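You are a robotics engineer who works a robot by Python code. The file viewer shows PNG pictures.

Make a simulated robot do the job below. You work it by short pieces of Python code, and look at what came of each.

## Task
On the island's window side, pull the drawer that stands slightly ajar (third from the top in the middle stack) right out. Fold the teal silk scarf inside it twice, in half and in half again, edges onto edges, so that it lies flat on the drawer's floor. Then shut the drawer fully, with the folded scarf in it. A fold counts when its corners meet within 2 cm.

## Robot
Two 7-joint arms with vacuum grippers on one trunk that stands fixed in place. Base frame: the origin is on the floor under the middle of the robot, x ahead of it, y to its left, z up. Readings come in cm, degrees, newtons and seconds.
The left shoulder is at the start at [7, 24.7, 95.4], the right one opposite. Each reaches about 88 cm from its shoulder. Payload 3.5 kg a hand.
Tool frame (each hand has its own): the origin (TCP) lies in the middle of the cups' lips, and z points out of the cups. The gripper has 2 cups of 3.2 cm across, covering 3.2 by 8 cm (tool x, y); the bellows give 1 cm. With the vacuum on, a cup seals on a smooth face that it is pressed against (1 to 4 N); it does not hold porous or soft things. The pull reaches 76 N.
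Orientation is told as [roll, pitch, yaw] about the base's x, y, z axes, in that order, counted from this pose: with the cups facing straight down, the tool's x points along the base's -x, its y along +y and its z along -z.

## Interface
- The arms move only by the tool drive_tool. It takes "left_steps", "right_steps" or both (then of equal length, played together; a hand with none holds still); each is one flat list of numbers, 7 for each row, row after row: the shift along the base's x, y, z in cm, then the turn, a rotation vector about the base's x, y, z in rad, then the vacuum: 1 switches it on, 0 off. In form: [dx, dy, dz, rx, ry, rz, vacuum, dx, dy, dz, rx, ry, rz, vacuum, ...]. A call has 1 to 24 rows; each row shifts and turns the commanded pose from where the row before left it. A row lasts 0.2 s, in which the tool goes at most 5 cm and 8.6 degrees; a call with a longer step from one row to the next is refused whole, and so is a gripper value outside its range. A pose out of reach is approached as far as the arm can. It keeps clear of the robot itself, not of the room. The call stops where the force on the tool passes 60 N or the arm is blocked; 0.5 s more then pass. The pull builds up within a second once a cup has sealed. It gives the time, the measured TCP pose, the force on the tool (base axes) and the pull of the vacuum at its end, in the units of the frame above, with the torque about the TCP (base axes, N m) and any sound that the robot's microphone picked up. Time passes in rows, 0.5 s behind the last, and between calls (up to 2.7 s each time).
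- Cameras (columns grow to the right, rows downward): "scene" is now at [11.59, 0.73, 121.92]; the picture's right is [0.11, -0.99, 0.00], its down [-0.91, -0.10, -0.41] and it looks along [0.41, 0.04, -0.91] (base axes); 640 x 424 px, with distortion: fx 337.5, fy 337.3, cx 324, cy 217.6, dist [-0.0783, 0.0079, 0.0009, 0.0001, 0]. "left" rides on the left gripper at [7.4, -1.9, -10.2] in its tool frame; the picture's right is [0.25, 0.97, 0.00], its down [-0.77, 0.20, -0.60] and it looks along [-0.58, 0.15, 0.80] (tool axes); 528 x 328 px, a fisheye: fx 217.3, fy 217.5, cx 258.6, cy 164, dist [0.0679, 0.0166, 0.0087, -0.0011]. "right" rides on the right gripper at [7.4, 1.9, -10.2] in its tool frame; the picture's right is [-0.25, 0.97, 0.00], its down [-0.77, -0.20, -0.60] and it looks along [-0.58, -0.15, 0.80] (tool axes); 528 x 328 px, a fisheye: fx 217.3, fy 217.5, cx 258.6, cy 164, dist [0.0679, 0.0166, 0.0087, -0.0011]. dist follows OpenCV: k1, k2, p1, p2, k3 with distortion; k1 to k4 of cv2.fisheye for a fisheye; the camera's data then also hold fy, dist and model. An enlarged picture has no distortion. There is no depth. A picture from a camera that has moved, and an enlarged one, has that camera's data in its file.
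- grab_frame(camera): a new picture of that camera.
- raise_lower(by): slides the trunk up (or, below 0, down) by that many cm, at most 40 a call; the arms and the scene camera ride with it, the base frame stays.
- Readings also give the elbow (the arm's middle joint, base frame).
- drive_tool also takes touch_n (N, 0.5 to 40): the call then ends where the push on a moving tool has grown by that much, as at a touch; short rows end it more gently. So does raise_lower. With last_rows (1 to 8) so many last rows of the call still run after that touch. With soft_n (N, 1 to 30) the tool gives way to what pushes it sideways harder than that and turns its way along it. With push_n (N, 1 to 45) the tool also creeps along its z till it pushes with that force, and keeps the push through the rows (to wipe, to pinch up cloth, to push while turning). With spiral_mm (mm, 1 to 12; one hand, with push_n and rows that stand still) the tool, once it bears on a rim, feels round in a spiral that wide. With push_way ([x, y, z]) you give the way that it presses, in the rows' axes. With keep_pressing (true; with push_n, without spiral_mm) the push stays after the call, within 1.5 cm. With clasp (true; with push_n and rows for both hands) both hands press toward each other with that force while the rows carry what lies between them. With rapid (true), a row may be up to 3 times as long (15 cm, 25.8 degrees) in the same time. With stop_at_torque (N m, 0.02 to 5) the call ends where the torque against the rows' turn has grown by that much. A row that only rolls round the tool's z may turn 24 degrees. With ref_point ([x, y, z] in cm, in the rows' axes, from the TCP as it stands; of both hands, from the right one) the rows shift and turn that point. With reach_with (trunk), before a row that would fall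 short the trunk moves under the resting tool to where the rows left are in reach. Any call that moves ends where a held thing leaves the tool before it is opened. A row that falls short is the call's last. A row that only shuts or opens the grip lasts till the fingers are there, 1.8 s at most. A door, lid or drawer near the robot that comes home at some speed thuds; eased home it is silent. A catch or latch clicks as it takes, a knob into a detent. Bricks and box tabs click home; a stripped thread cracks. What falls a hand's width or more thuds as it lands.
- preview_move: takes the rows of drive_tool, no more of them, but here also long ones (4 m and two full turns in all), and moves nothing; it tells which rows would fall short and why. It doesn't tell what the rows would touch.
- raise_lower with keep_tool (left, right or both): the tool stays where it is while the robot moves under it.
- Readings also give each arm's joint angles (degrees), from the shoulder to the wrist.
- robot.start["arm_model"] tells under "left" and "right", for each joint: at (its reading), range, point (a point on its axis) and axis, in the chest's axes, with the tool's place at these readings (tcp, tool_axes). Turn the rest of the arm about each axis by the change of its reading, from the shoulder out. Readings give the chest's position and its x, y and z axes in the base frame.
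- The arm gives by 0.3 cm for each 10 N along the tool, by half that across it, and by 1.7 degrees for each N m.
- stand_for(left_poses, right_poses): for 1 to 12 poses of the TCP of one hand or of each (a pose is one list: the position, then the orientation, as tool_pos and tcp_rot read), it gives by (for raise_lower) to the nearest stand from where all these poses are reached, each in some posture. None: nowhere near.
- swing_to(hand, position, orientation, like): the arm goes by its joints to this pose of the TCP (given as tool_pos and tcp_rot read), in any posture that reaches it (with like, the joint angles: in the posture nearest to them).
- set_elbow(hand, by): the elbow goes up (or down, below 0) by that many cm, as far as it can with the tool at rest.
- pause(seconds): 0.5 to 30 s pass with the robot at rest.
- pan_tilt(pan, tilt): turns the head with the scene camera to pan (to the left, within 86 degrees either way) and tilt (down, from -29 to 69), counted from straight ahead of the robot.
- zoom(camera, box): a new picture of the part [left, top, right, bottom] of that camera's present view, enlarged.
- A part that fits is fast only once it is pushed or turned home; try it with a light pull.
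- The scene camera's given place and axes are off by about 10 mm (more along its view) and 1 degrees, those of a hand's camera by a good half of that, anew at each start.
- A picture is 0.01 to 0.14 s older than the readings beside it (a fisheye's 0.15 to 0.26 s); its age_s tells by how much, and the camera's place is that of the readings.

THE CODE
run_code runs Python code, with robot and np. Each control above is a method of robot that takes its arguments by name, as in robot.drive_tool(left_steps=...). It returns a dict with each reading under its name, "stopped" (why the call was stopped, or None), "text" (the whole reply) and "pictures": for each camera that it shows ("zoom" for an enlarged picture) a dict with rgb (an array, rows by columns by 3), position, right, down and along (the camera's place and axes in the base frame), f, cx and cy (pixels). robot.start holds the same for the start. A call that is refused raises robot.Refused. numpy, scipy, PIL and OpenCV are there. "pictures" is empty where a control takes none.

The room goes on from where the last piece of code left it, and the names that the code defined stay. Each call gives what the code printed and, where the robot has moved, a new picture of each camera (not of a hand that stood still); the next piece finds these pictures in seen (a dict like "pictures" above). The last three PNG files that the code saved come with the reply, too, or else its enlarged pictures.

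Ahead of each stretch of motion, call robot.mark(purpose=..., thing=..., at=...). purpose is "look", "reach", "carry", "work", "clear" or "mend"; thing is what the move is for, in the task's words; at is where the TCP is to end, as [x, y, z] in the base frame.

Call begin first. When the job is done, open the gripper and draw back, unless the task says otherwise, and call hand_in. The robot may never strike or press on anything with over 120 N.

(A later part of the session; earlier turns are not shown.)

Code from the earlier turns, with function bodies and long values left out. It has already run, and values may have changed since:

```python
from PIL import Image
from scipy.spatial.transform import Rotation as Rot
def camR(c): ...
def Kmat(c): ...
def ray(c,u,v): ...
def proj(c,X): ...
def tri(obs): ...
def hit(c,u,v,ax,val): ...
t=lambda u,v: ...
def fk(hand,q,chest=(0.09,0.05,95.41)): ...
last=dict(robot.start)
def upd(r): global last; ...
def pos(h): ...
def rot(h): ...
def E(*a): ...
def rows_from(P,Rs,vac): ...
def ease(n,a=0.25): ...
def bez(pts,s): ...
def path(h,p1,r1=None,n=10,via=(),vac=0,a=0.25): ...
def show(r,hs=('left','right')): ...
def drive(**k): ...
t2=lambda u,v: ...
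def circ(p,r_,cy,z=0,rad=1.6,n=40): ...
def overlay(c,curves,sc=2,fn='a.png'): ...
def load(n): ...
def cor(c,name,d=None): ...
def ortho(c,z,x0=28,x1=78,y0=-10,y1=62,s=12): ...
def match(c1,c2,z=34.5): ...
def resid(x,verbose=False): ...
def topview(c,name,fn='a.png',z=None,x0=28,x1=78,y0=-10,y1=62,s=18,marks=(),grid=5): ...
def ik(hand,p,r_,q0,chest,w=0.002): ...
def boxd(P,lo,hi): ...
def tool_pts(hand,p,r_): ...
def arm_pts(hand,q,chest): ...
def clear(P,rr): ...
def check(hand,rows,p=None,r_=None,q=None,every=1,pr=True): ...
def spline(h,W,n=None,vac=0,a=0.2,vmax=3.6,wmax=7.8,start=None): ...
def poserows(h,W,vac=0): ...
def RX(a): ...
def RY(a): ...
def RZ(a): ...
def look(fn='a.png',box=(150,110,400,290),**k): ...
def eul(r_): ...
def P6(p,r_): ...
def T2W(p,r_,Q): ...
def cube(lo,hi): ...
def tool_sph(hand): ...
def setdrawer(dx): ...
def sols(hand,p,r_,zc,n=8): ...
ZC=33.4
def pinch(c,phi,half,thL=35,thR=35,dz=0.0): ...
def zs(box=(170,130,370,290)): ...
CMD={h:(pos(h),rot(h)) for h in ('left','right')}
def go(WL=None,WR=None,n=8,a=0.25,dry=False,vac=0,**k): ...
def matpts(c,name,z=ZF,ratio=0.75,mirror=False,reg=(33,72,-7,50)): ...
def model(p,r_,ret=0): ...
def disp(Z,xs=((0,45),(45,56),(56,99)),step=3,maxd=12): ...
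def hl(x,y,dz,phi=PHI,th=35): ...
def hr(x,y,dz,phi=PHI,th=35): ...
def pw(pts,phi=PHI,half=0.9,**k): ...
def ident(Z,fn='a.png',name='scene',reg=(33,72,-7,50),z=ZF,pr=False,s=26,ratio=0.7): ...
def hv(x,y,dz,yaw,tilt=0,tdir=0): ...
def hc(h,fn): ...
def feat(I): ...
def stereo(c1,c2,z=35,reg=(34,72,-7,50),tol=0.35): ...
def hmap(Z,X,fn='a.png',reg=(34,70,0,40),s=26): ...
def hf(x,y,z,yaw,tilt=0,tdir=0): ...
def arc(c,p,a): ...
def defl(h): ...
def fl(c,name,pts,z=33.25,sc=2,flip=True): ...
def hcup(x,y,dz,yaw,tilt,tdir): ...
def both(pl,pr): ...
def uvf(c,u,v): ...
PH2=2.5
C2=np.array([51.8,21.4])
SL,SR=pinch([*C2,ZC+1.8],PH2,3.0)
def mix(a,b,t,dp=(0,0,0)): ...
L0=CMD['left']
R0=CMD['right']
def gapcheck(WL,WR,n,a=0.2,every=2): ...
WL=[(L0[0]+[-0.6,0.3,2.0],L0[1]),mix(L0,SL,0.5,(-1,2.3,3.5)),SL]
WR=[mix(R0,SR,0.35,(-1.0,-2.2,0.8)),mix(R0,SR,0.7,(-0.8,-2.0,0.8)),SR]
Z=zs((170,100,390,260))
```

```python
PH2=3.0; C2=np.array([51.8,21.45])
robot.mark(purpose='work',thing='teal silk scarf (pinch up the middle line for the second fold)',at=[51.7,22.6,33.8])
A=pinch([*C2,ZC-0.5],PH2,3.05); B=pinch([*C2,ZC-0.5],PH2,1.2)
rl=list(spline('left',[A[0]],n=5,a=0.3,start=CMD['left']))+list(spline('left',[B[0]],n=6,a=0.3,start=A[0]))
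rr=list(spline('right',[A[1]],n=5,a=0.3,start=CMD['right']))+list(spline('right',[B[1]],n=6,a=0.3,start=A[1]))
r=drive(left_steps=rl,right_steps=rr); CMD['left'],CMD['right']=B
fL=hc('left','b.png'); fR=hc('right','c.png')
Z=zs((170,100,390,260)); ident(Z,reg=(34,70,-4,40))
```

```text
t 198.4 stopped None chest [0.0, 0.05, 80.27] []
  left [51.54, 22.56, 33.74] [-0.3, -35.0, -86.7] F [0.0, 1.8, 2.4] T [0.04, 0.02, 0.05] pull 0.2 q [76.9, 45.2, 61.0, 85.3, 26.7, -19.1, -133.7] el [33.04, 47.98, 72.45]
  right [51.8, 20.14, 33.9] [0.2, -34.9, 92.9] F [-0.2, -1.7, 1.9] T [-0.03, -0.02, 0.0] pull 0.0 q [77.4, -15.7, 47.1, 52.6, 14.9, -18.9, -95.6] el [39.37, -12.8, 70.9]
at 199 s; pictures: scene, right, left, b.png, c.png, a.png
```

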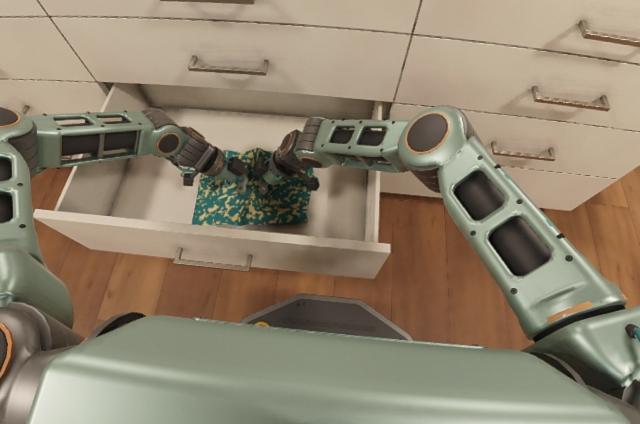

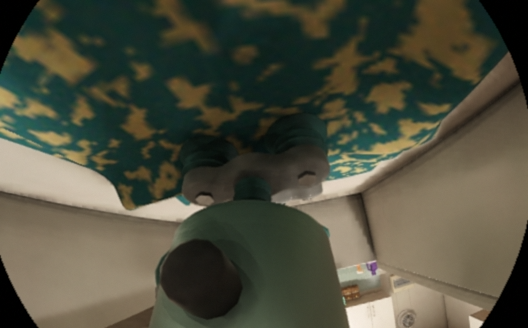

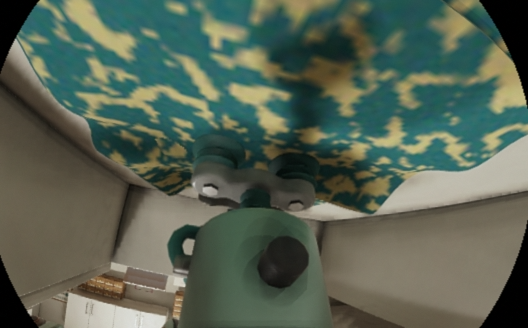

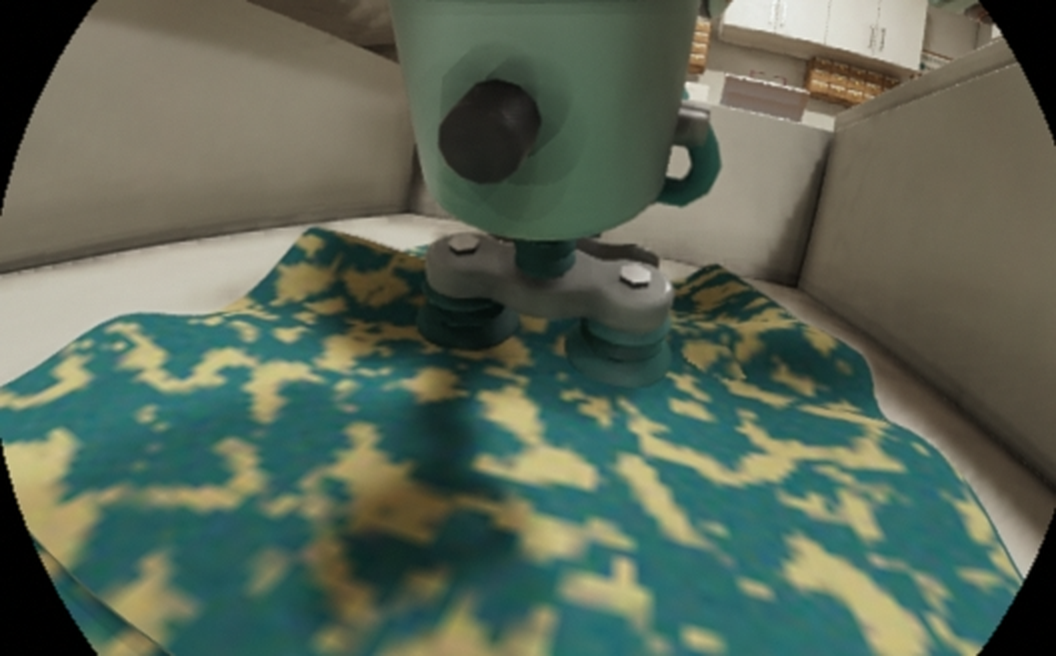

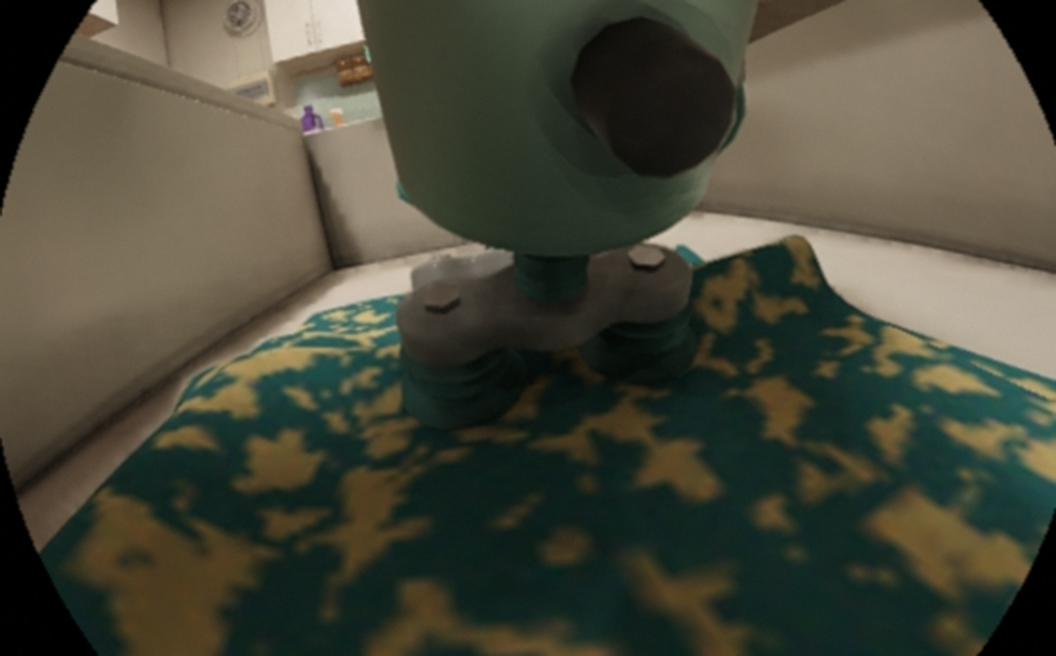

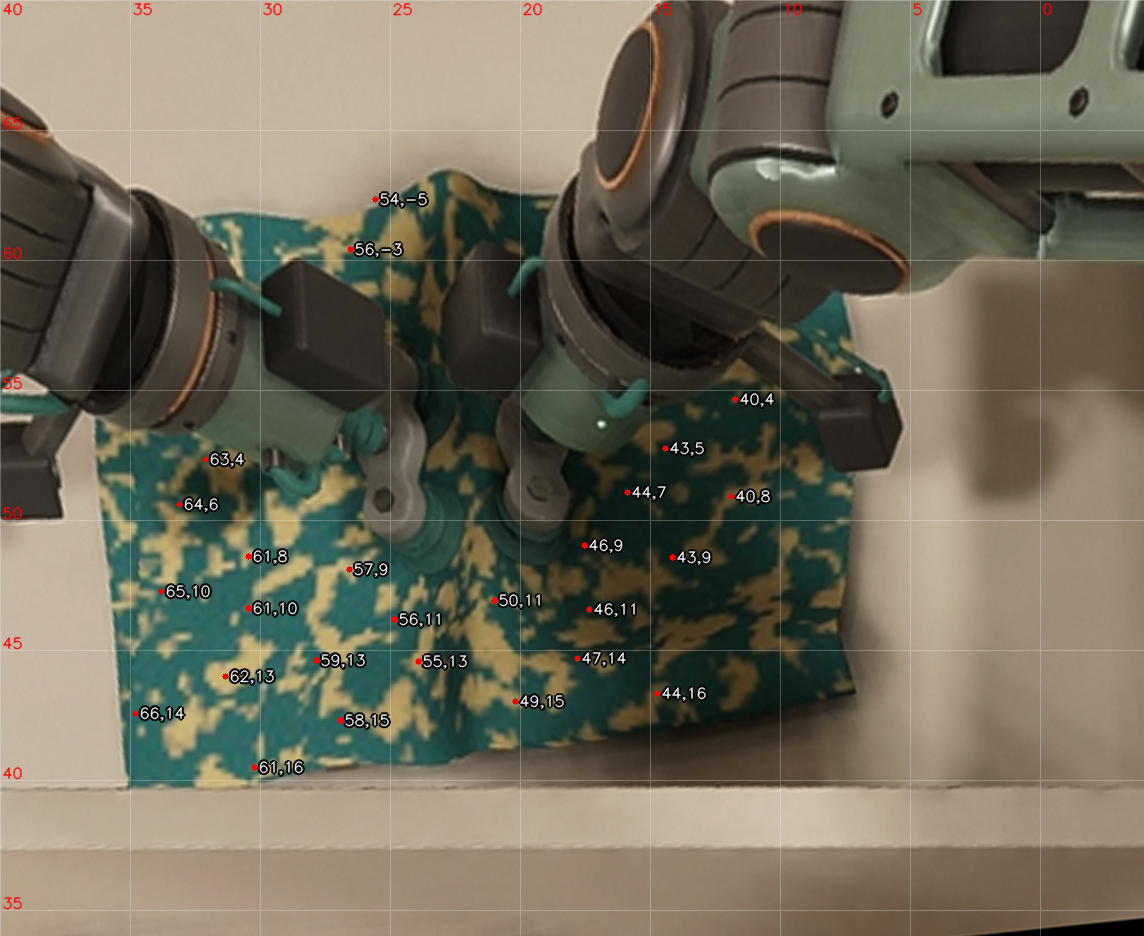

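```python
print(tri([(cor(fL,'left'),*uvf(fL,318,227)),(cor(fR,'right'),*uvf(fR,797,236))]))
Z3=zs((215,140,285,225)); Image.fromarray(Z3['rgb']).save('a.png')
z=robot.zoom(camera='left',box=[310,150,430,240])['pictures']['zoom']; Image.fromarray(z['rgb'][::-1,::-1]).save('b.png')
z=robot.zoom(camera='right',box=[80,150,200,240])['pictures']['zoom']; Image.fromarray(z['rgb'][::-1,::-1]).save('c.png')
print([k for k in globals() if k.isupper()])
```

```text
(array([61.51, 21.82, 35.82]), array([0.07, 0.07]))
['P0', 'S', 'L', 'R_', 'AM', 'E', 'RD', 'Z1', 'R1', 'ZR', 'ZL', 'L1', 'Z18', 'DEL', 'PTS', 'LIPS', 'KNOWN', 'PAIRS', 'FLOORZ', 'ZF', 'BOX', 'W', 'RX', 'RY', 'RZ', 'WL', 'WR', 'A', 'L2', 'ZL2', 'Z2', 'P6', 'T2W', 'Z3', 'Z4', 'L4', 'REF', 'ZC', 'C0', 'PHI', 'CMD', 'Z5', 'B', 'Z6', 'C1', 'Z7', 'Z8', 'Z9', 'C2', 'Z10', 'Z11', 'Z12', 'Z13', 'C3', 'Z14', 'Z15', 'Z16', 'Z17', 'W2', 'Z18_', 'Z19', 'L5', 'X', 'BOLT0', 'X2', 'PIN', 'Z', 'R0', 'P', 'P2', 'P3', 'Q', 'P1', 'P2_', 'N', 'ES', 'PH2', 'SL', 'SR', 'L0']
at 199 s; pictures: a.png, b.png, c.png
```

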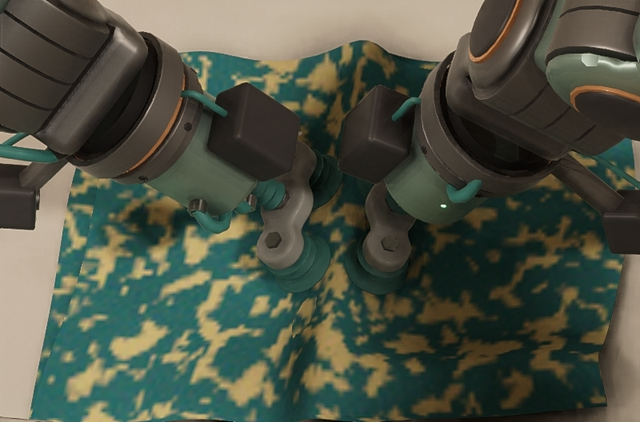

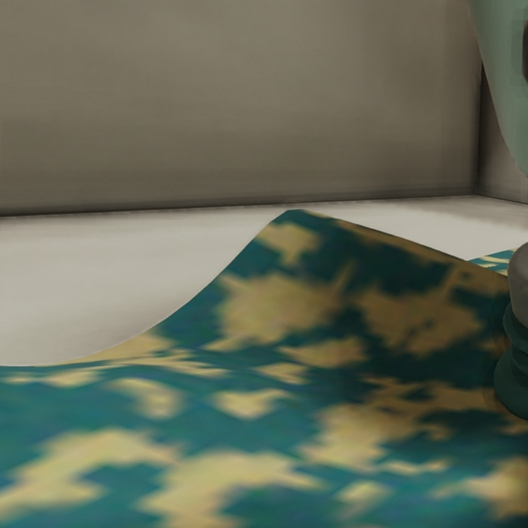

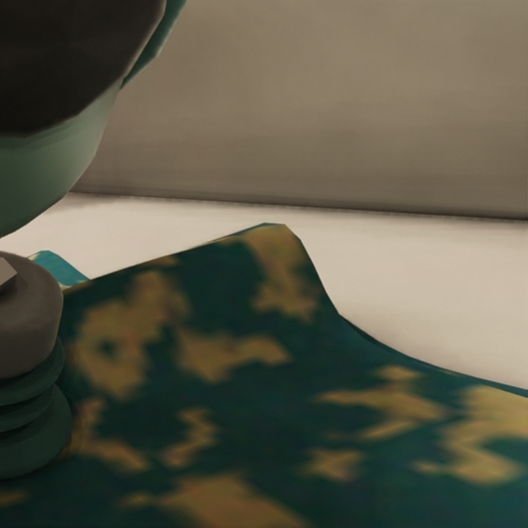

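```python
def seq(parts,vac=0,**k):
    """parts: list of (list of (L,R) pose pairs, n)"""
    rl=[];rr=[]; s=(CMD['left'],CMD['right'])
    for Ws,n in parts:
        rl+=list(spline('left',[w[0] for w in Ws],n=n,a=0.3,start=s[0],vac=vac)); rr+=list(spline('right',[w[1] for w in Ws],n=n,a=0.3,start=s[1],vac=vac)); s=Ws[-1]
    r=drive(left_steps=rl,right_steps=rr,**k)
    if r['stopped']: CMD['left']=(pos('left'),rot('left')); CMD['right']=(pos('right'),rot('right'))
    else: CMD['left'],CMD['right']=s
    return r
pp=lambda dz,half:pinch([*C2,ZC+dz],PH2,half)
r=seq([([pp(0.5,1.5),pp(0.9,2.5),pp(0.5,3.05),pp(-0.45,3.05)],8),([pp(-0.45,1.6)],5)])
fL=hc('left','b.png'); fR=hc('right','c.png')
Z=zs((170,100,390,260)); ident(Z,reg=(34,70,-4,40))
```

```text
t 201.6 stopped None chest [0.1, 0.01, 80.21] []
  left [51.65, 23.19, 33.89] [-0.3, -35.0, -86.8] F [0.6, 1.4, 2.1] T [0.09, 0.01, -0.05] pull 0.0 q [76.9, 45.7, 61.4, 85.2, 27.3, -19.5, -134.3] el [32.71, 48.57, 72.64]
  right [51.72, 19.73, 34.14] [0.2, -34.9, 92.9] F [-0.4, -0.8, 0.8] T [-0.03, -0.02, 0.0] pull 0.0 q [77.8, -14.5, 48.7, 54.2, 16.2, -18.1, -96.9] el [40.09, -13.39, 70.79]
at 202 s; pictures: scene, right, left, b.png, c.png, a.png
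```

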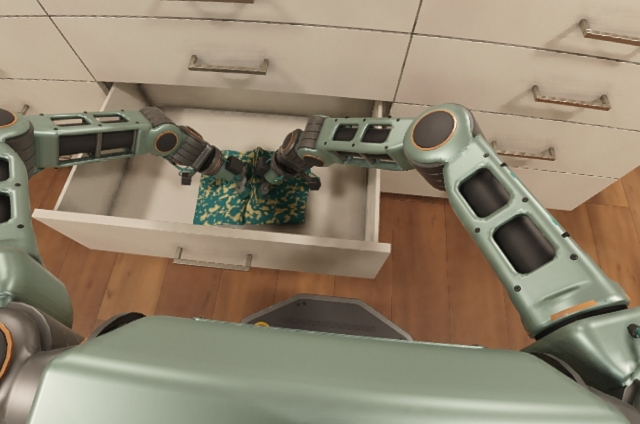

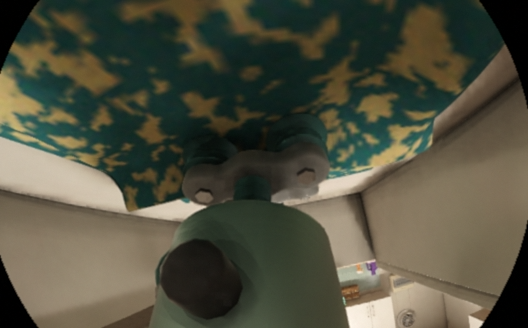

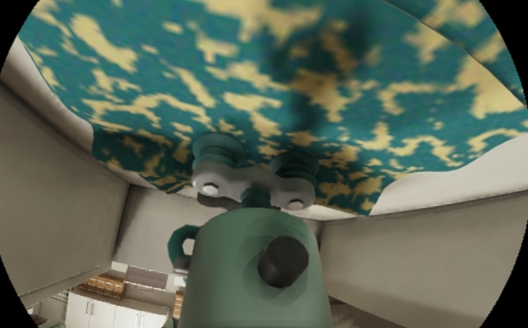

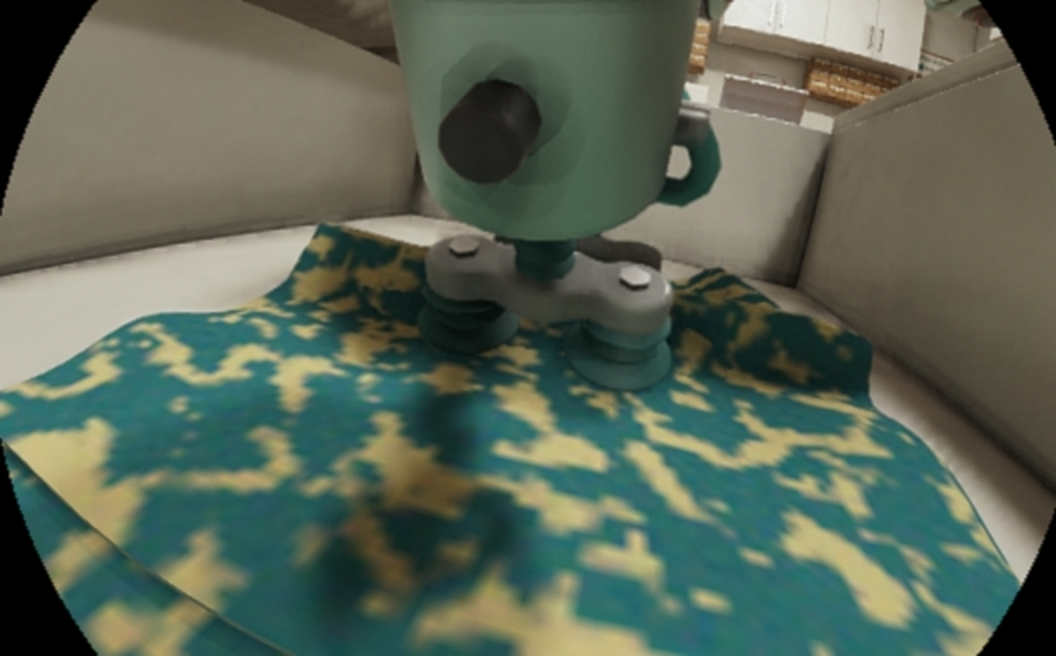

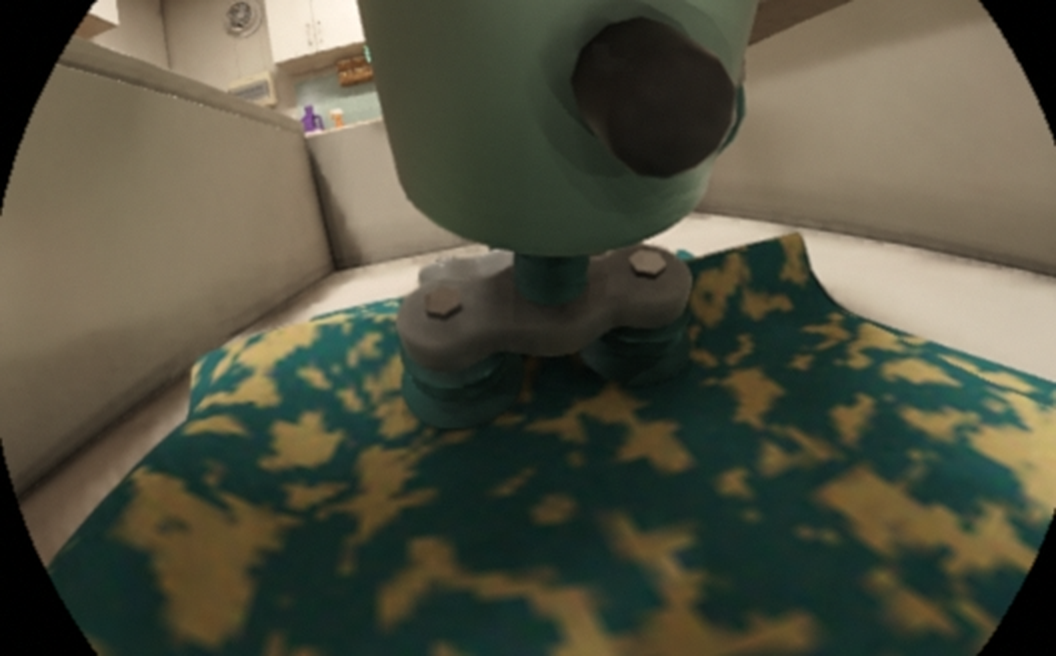

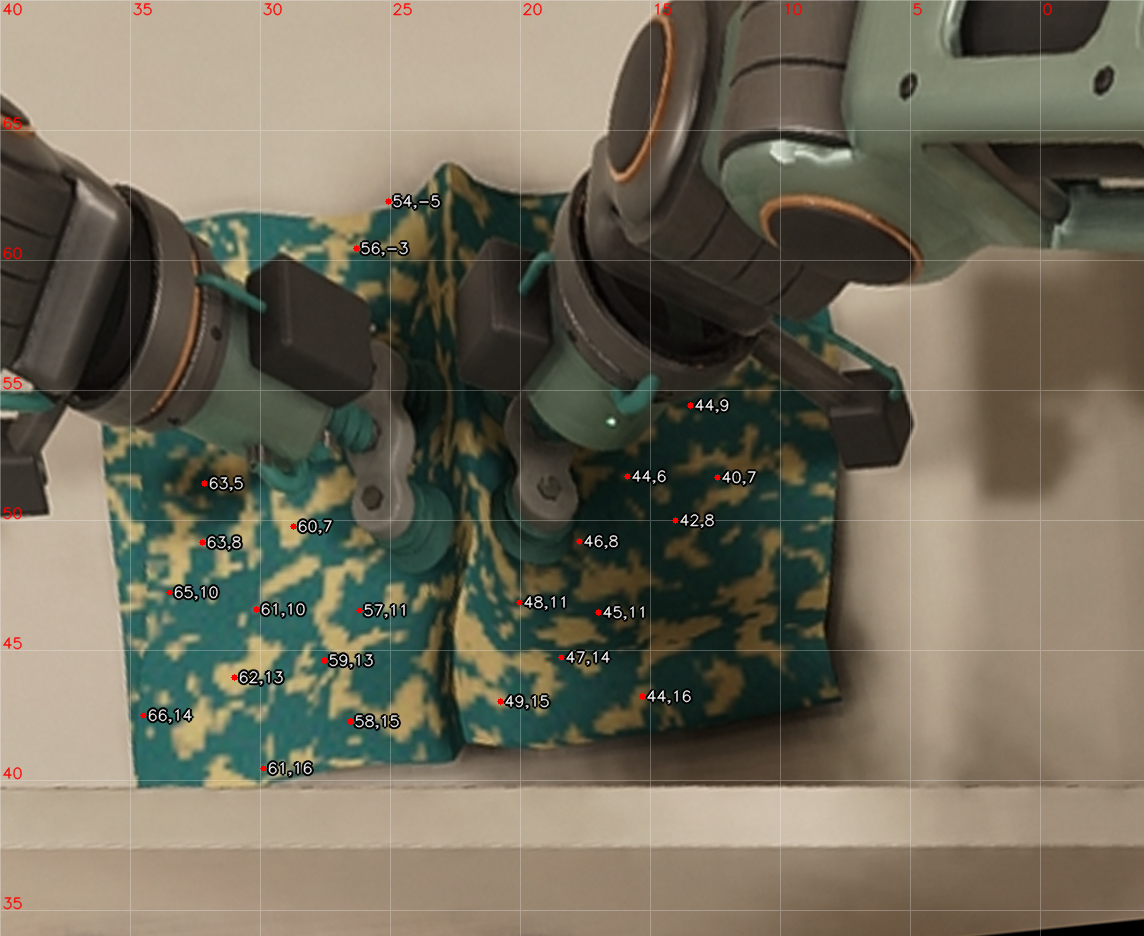

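```python
r=seq([([pp(-0.4,1.15),pp(-0.2,0.8)],5)])
Z3=zs((215,140,285,225)); Image.fromarray(Z3['rgb']).save('a.png')
fL=hc('left','b.png'); fR=hc('right','c.png')
```

```text
t 203.0 stopped None chest [0.1, 0.01, 80.21] []
  left [51.65, 22.41, 34.0] [-0.4, -35.1, -86.8] F [0.2, 4.9, 0.3] T [-0.05, 0.03, -0.02] pull 0.1 q [77.1, 45.2, 61.5, 85.7, 27.3, -18.9, -133.4] el [33.07, 47.82, 72.88]
  right [51.94, 20.31, 34.19] [0.2, -35.0, 92.8] F [-0.6, -5.0, 0.8] T [0.06, 0.02, -0.02] pull 0.0 q [77.5, -15.5, 48.6, 52.7, 16.2, -18.8, -96.6] el [39.52, -13.02, 70.66]
at 203 s; pictures: scene, right, left, a.png, b.png, c.png
```

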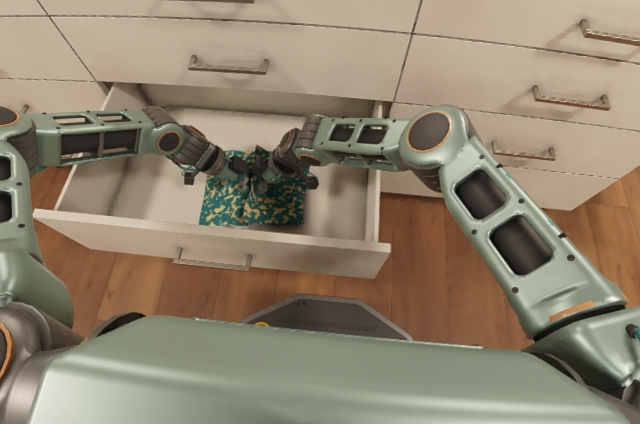

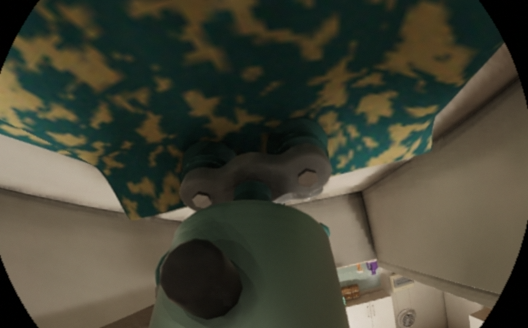

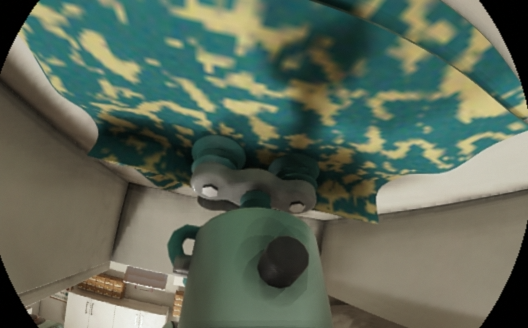

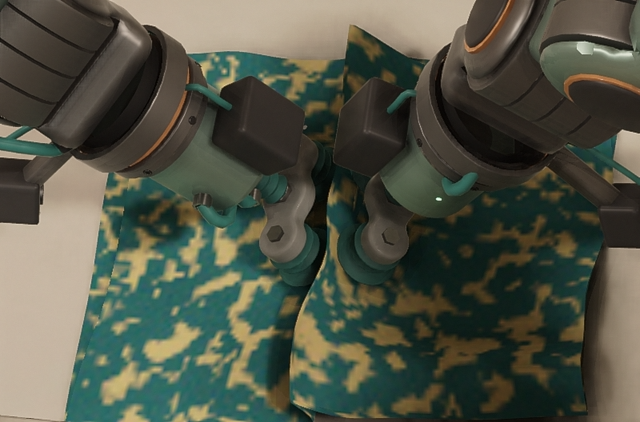

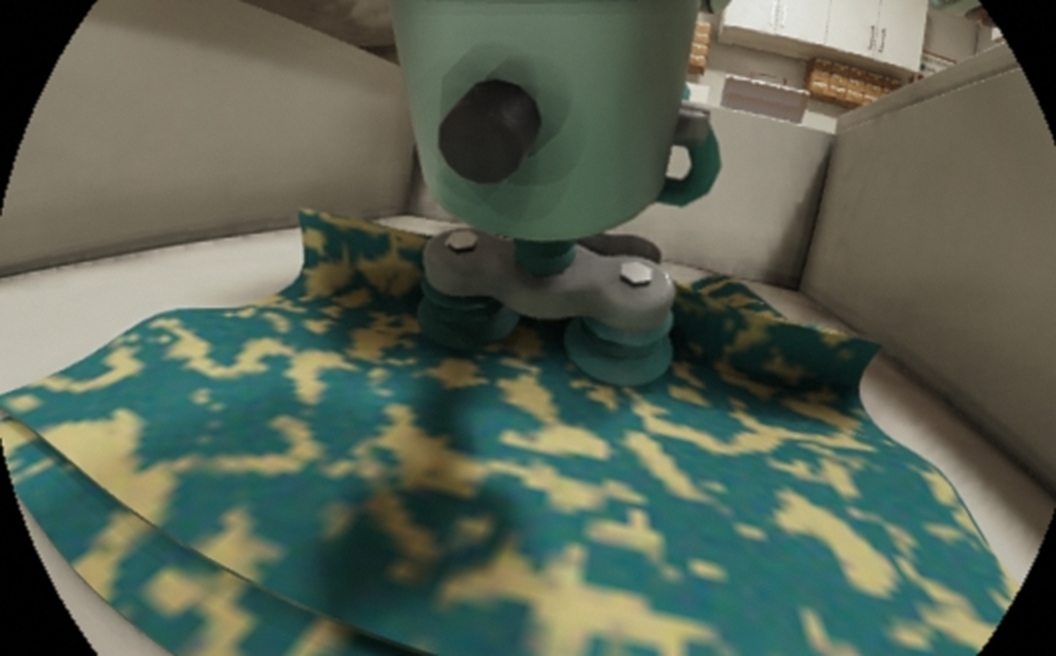

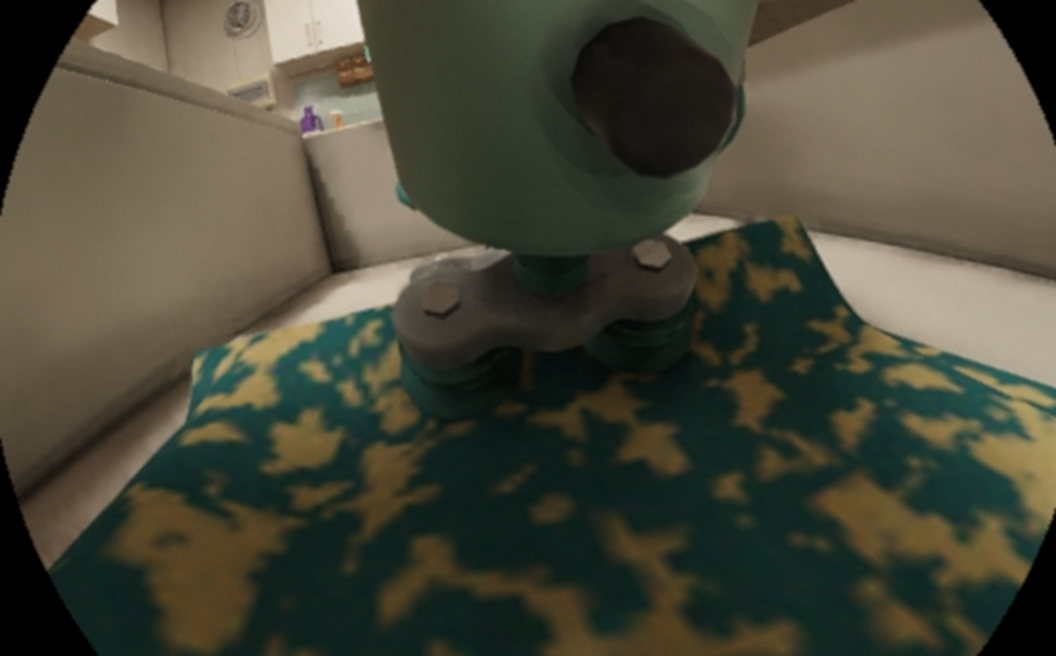

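```python
r=seq([([pp(5.0,0.8)],8)])
Z=zs((170,100,390,260)); ident(Z,reg=(34,70,-4,40))
fL=hc('left','b.png'); fR=hc('right','c.png')
```

```text
t 205.0 stopped None chest [0.11, 0.01, 80.21] []
  left [51.57, 22.15, 39.09] [-0.4, -35.1, -86.9] F [-1.0, 2.6, -1.7] T [0.02, -0.01, -0.01] pull 0.0 q [83.9, 48.2, 61.3, 92.7, 31.0, -18.4, -130.2] el [32.54, 49.49, 75.87]
  right [51.7, 20.39, 39.28] [0.2, -35.0, 93.0] F [1.2, -1.9, 1.4] T [0.01, 0.01, 0.03] pull 0.1 q [84.9, -13.1, 51.2, 62.1, 17.9, -16.8, -92.8] el [40.83, -14.15, 75.1]
at 205 s; pictures: scene, right, left, a.png, b.png, c.png
```

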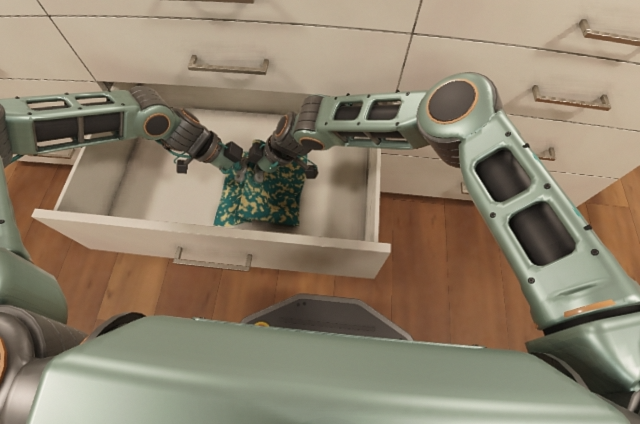

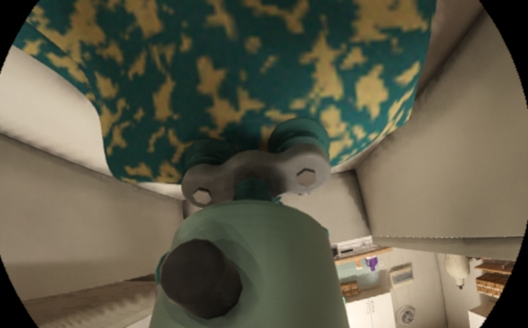

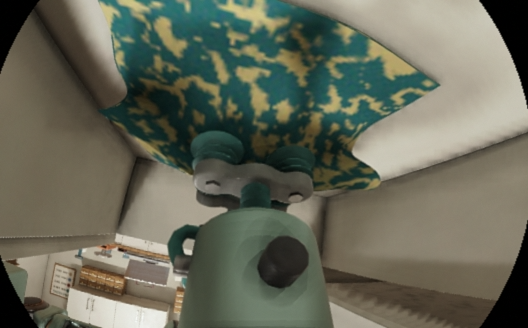

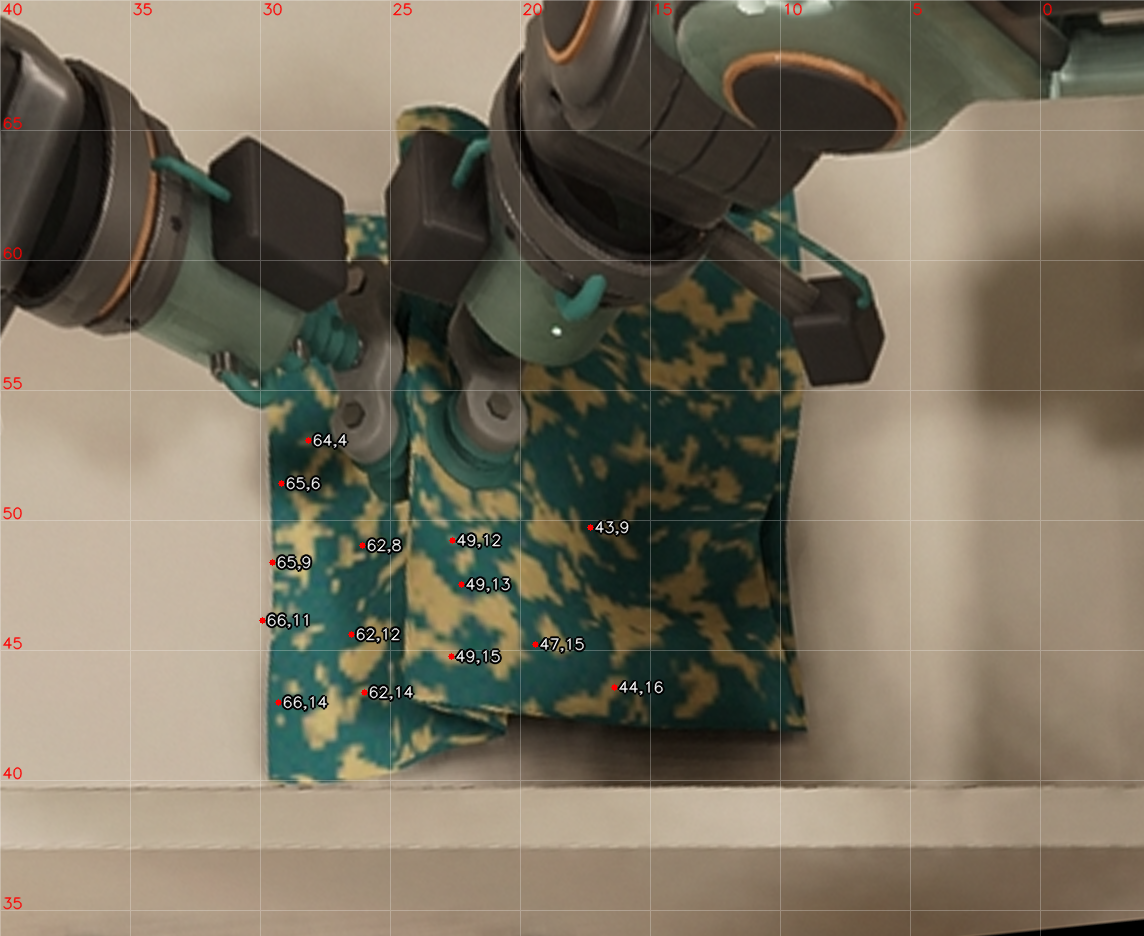

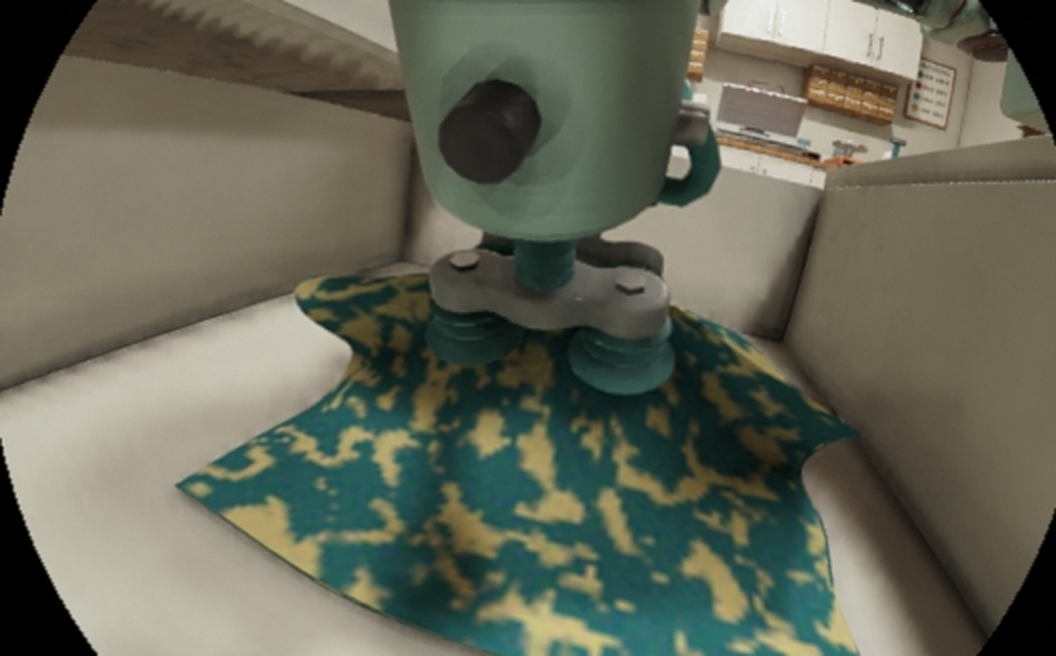

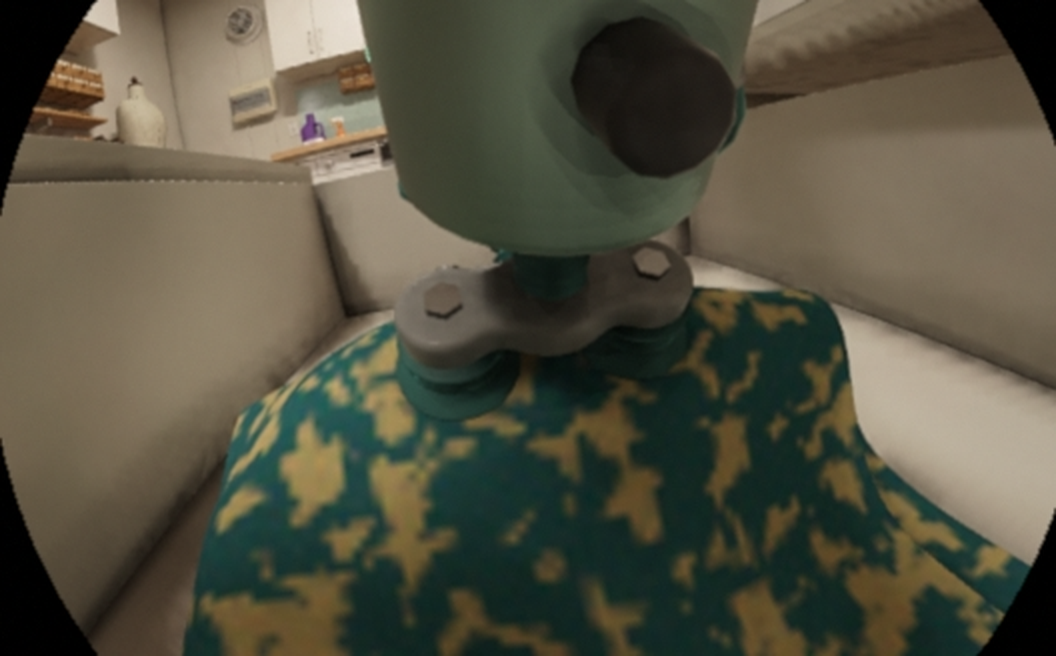

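```python
Z3=zs((225,135,280,190)); Image.fromarray(Z3['rgb']).save('a.png')
Z4=zs((205,170,310,235)); Image.fromarray(Z4['rgb']).save('b.png')
z=robot.zoom(camera='right',box=[0,0,200,200])['pictures']['zoom']; Image.fromarray(z['rgb'][::-1,::-1]).save('c.png')
print(fl(fL,'left',[(176,486)]))
```

```text
[[62.3  28.77]]
at 205 s; pictures: a.png, b.png, c.png
```

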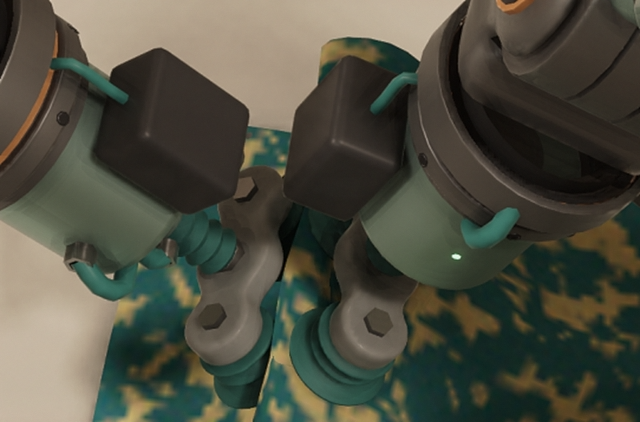

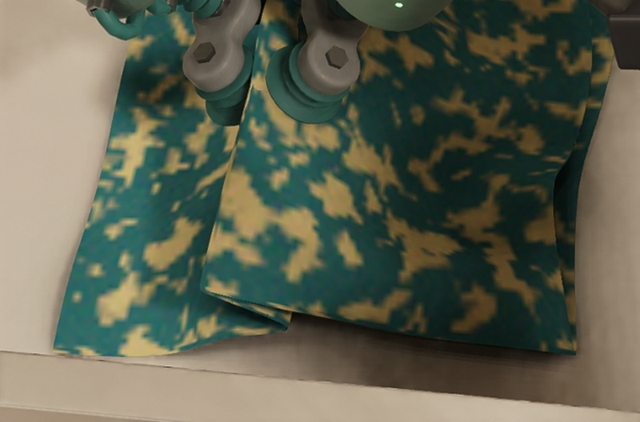

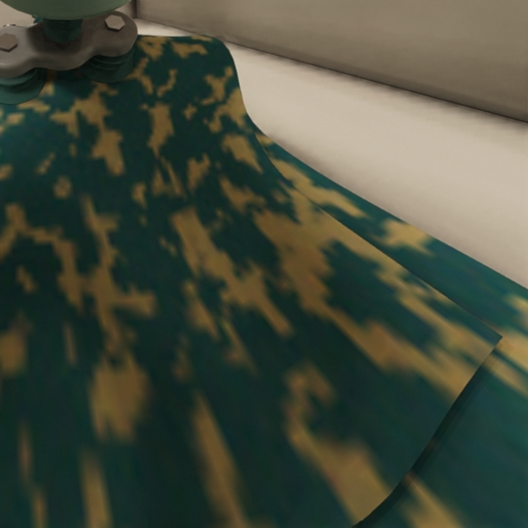

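```python
def zh(h,box,fn):
    z=robot.zoom(camera=h,box=list(box))['pictures']['zoom']; Image.fromarray(z['rgb'][::-1,::-1]).save(fn); return z
print(fl(z,'right',[(500,338),(360,520),(527,288),(300,165)],z=33.6,sc=1))
z1=zh('right',(0,0,130,110),'a.png')
z2=zh('left',(340,0,528,160),'b.png')
Z5=zs((280,140,330,200)); Image.fromarray(Z5['rgb']).save('c.png')
```

```text
[[60.87 10.88]
 [54.85  9.82]
 [63.14 11.38]
 [62.3  16.26]]
at 205 s; pictures: a.png, b.png, c.png
```

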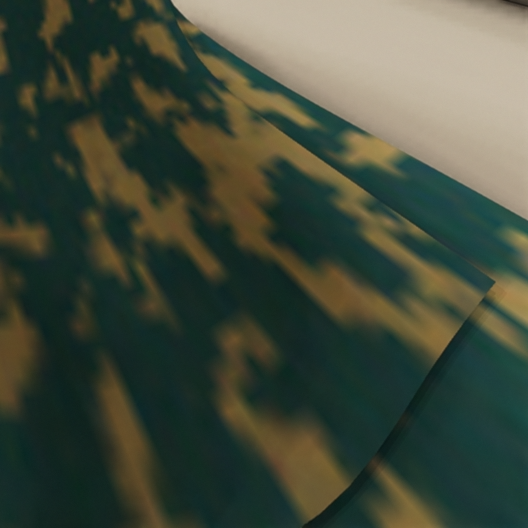

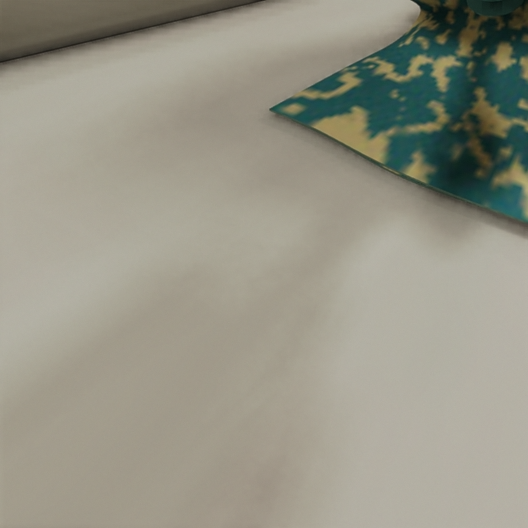

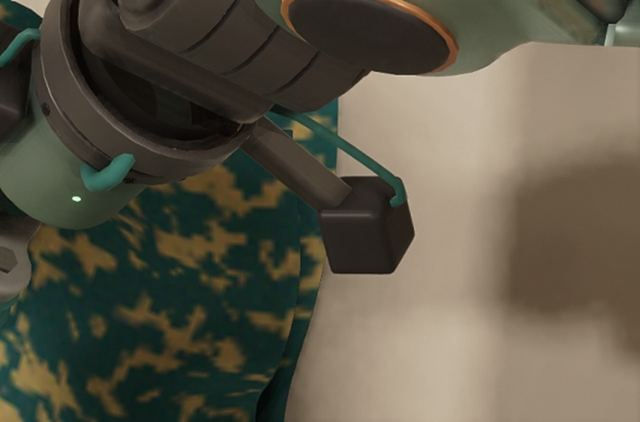

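```python
pq=lambda x,y,dz,half=0.72,phi=None:pinch([x,y,ZC+dz],PH2 if phi is None else phi,half)
Ws=[pq(51.8,21.2,10.5),pq(51.6,18.5,14.3),pq(51.2,11.5,15.0)]
gapcheck([w[0] for w in Ws],[w[1] for w in Ws],16,every=4)
for y,dz in ((11.5,12),(18,7),(24,2),(26.5,0.5),(28,0.5)):
    print(y,dz); both(*pq(51.2,y,dz))
```

```text
4 [51.8 22.1 42.7] [51.8 20.6 42.7] gap 0.1 (7.6, 'h2', 17) (8.6, 'h2', 17) err 0.0 0.0
8 [51.6 20.4 47.8] [51.7 19.  47.8] gap 0.0 (8.0, 'h2', 17) (8.9, 'h2', 6) err 0.0 0.0
12 [51.4 15.9 49.2] [51.4 14.4 49.2] gap 0.0 (8.6, 'h2', 17) (7.5, 'wallR', 9) err 0.0 0.0
16 [51.2 12.2 49.3] [51.2 10.8 49.3] gap 0.0 (8.8, 'h2', 17) (4.7, 'wallR', 9) err 0.0 0.0
every row is in reach
11.5 12
left [51.16 12.22 46.32] err0.0 [  90.   42.   67.  103.   36.  -10. -115.] (8.4, 'h2', 8) (8.3, 'h2', 17)
right [51.24 10.78 46.32] err0.0 [ 97.   3.  53.  87.  18. -12. -92.] (3.0, 'wallR', 9) (10.1, 'cab', 17)
gap 0.0 (np.int64(1), np.int64(0))
18 7
left [51.16 18.72 41.32] err0.0 [  85.   47.   63.   98.   32.  -14. -125.] (8.5, 'h2', 8) (8.4, 'h2', 17)
right [51.24 17.28 41.32] err0.0 [ 89.  -7.  52.  72.  18. -14. -92.] (9.0, 'wallR', 9) (10.1, 'cab', 17)
gap 0.0 (np.int64(0), np.int64(1))
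24 2
left [51.16 24.72 36.32] err0.0 [  81.   49.   60.   89.   28.  -20. -134.] (10.4, 'h2', 8) (10.1, 'h2', 16)
right [51.24 23.28 36.32] err0.0 [ 79. -19.  49.  52.  18. -19. -94.] (9.9, 'h2', 8) (9.8, 'h2', 17)
gap 0.0 (np.int64(0), np.int64(1))
26.5 0.5
left [51.16 27.22 34.82] err0.0 [  79.   50.   59.   86.   27.  -23. -137.] (11.5, 'cab', 8) (9.3, 'front', 10)
right [51.24 25.78 34.82] err0.2 [  69.  -23.   65.   36.   33.  -18. -114.] (10.1, 'h2', 8) (8.7, 'front', 8)
gap 0.0 (np.int64(0), np.int64(1))
28 0.5
left [51.16 28.72 34.82] err0.0 [  80.   51.   58.   85.   27.  -24. -138.] (11.5, 'cab', 8) (9.2, 'front', 10)
right [51.24 27.28 34.82] err1.0 [  68.  -23.   70.   36.   34.  -14. -117.] (10.0, 'h2', 8) (8.2, 'front', 8)
gap 0.0 (np.int64(0), np.int64(1))
at 205 s; pictures: scene
```

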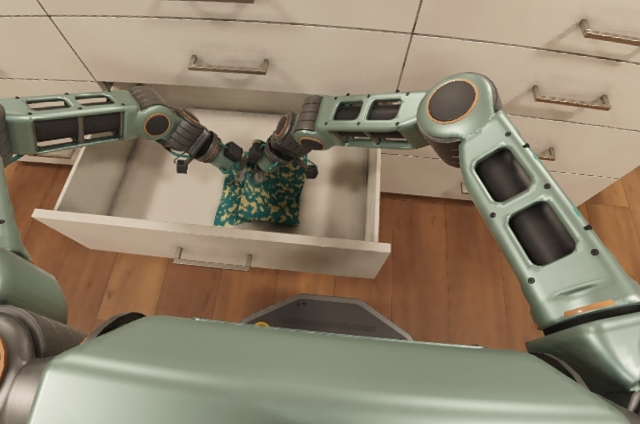

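```python
robot.mark(purpose='work',thing='teal silk scarf (second fold: lift by the middle line)',at=[51.2,12.7,49.3])
Ws=[pq(51.8,21.2,10.5),pq(51.6,18.5,14.3),pq(51.2,12.0,15.0)]
r=seq([(Ws,18)])
Z=zs((200,110,350,250)); Image.fromarray(Z['rgb']).save('a.png')
fL=hc('left','b.png'); fR=hc('right','c.png')
```

```text
t 209.4 stopped None chest [0.12, 0.01, 80.26] []
  left [51.07, 12.8, 49.14] [-0.3, -35.0, -86.9] F [-2.3, 2.8, -1.7] T [0.05, -0.03, 0.0] pull 0.0 q [91.9, 43.7, 69.1, 105.4, 39.2, -11.7, -113.9] el [34.81, 47.29, 80.13]
  right [51.31, 11.15, 49.55] [0.0, -35.1, 92.8] F [1.9, -1.7, 0.9] T [0.05, 0.05, -0.03] pull 0.0 q [99.7, 4.8, 55.8, 89.1, 21.0, -13.2, -91.0] el [42.63, -25.11, 84.47]
at 211 s; pictures: scene, right, left, a.png, b.png, c.png
```

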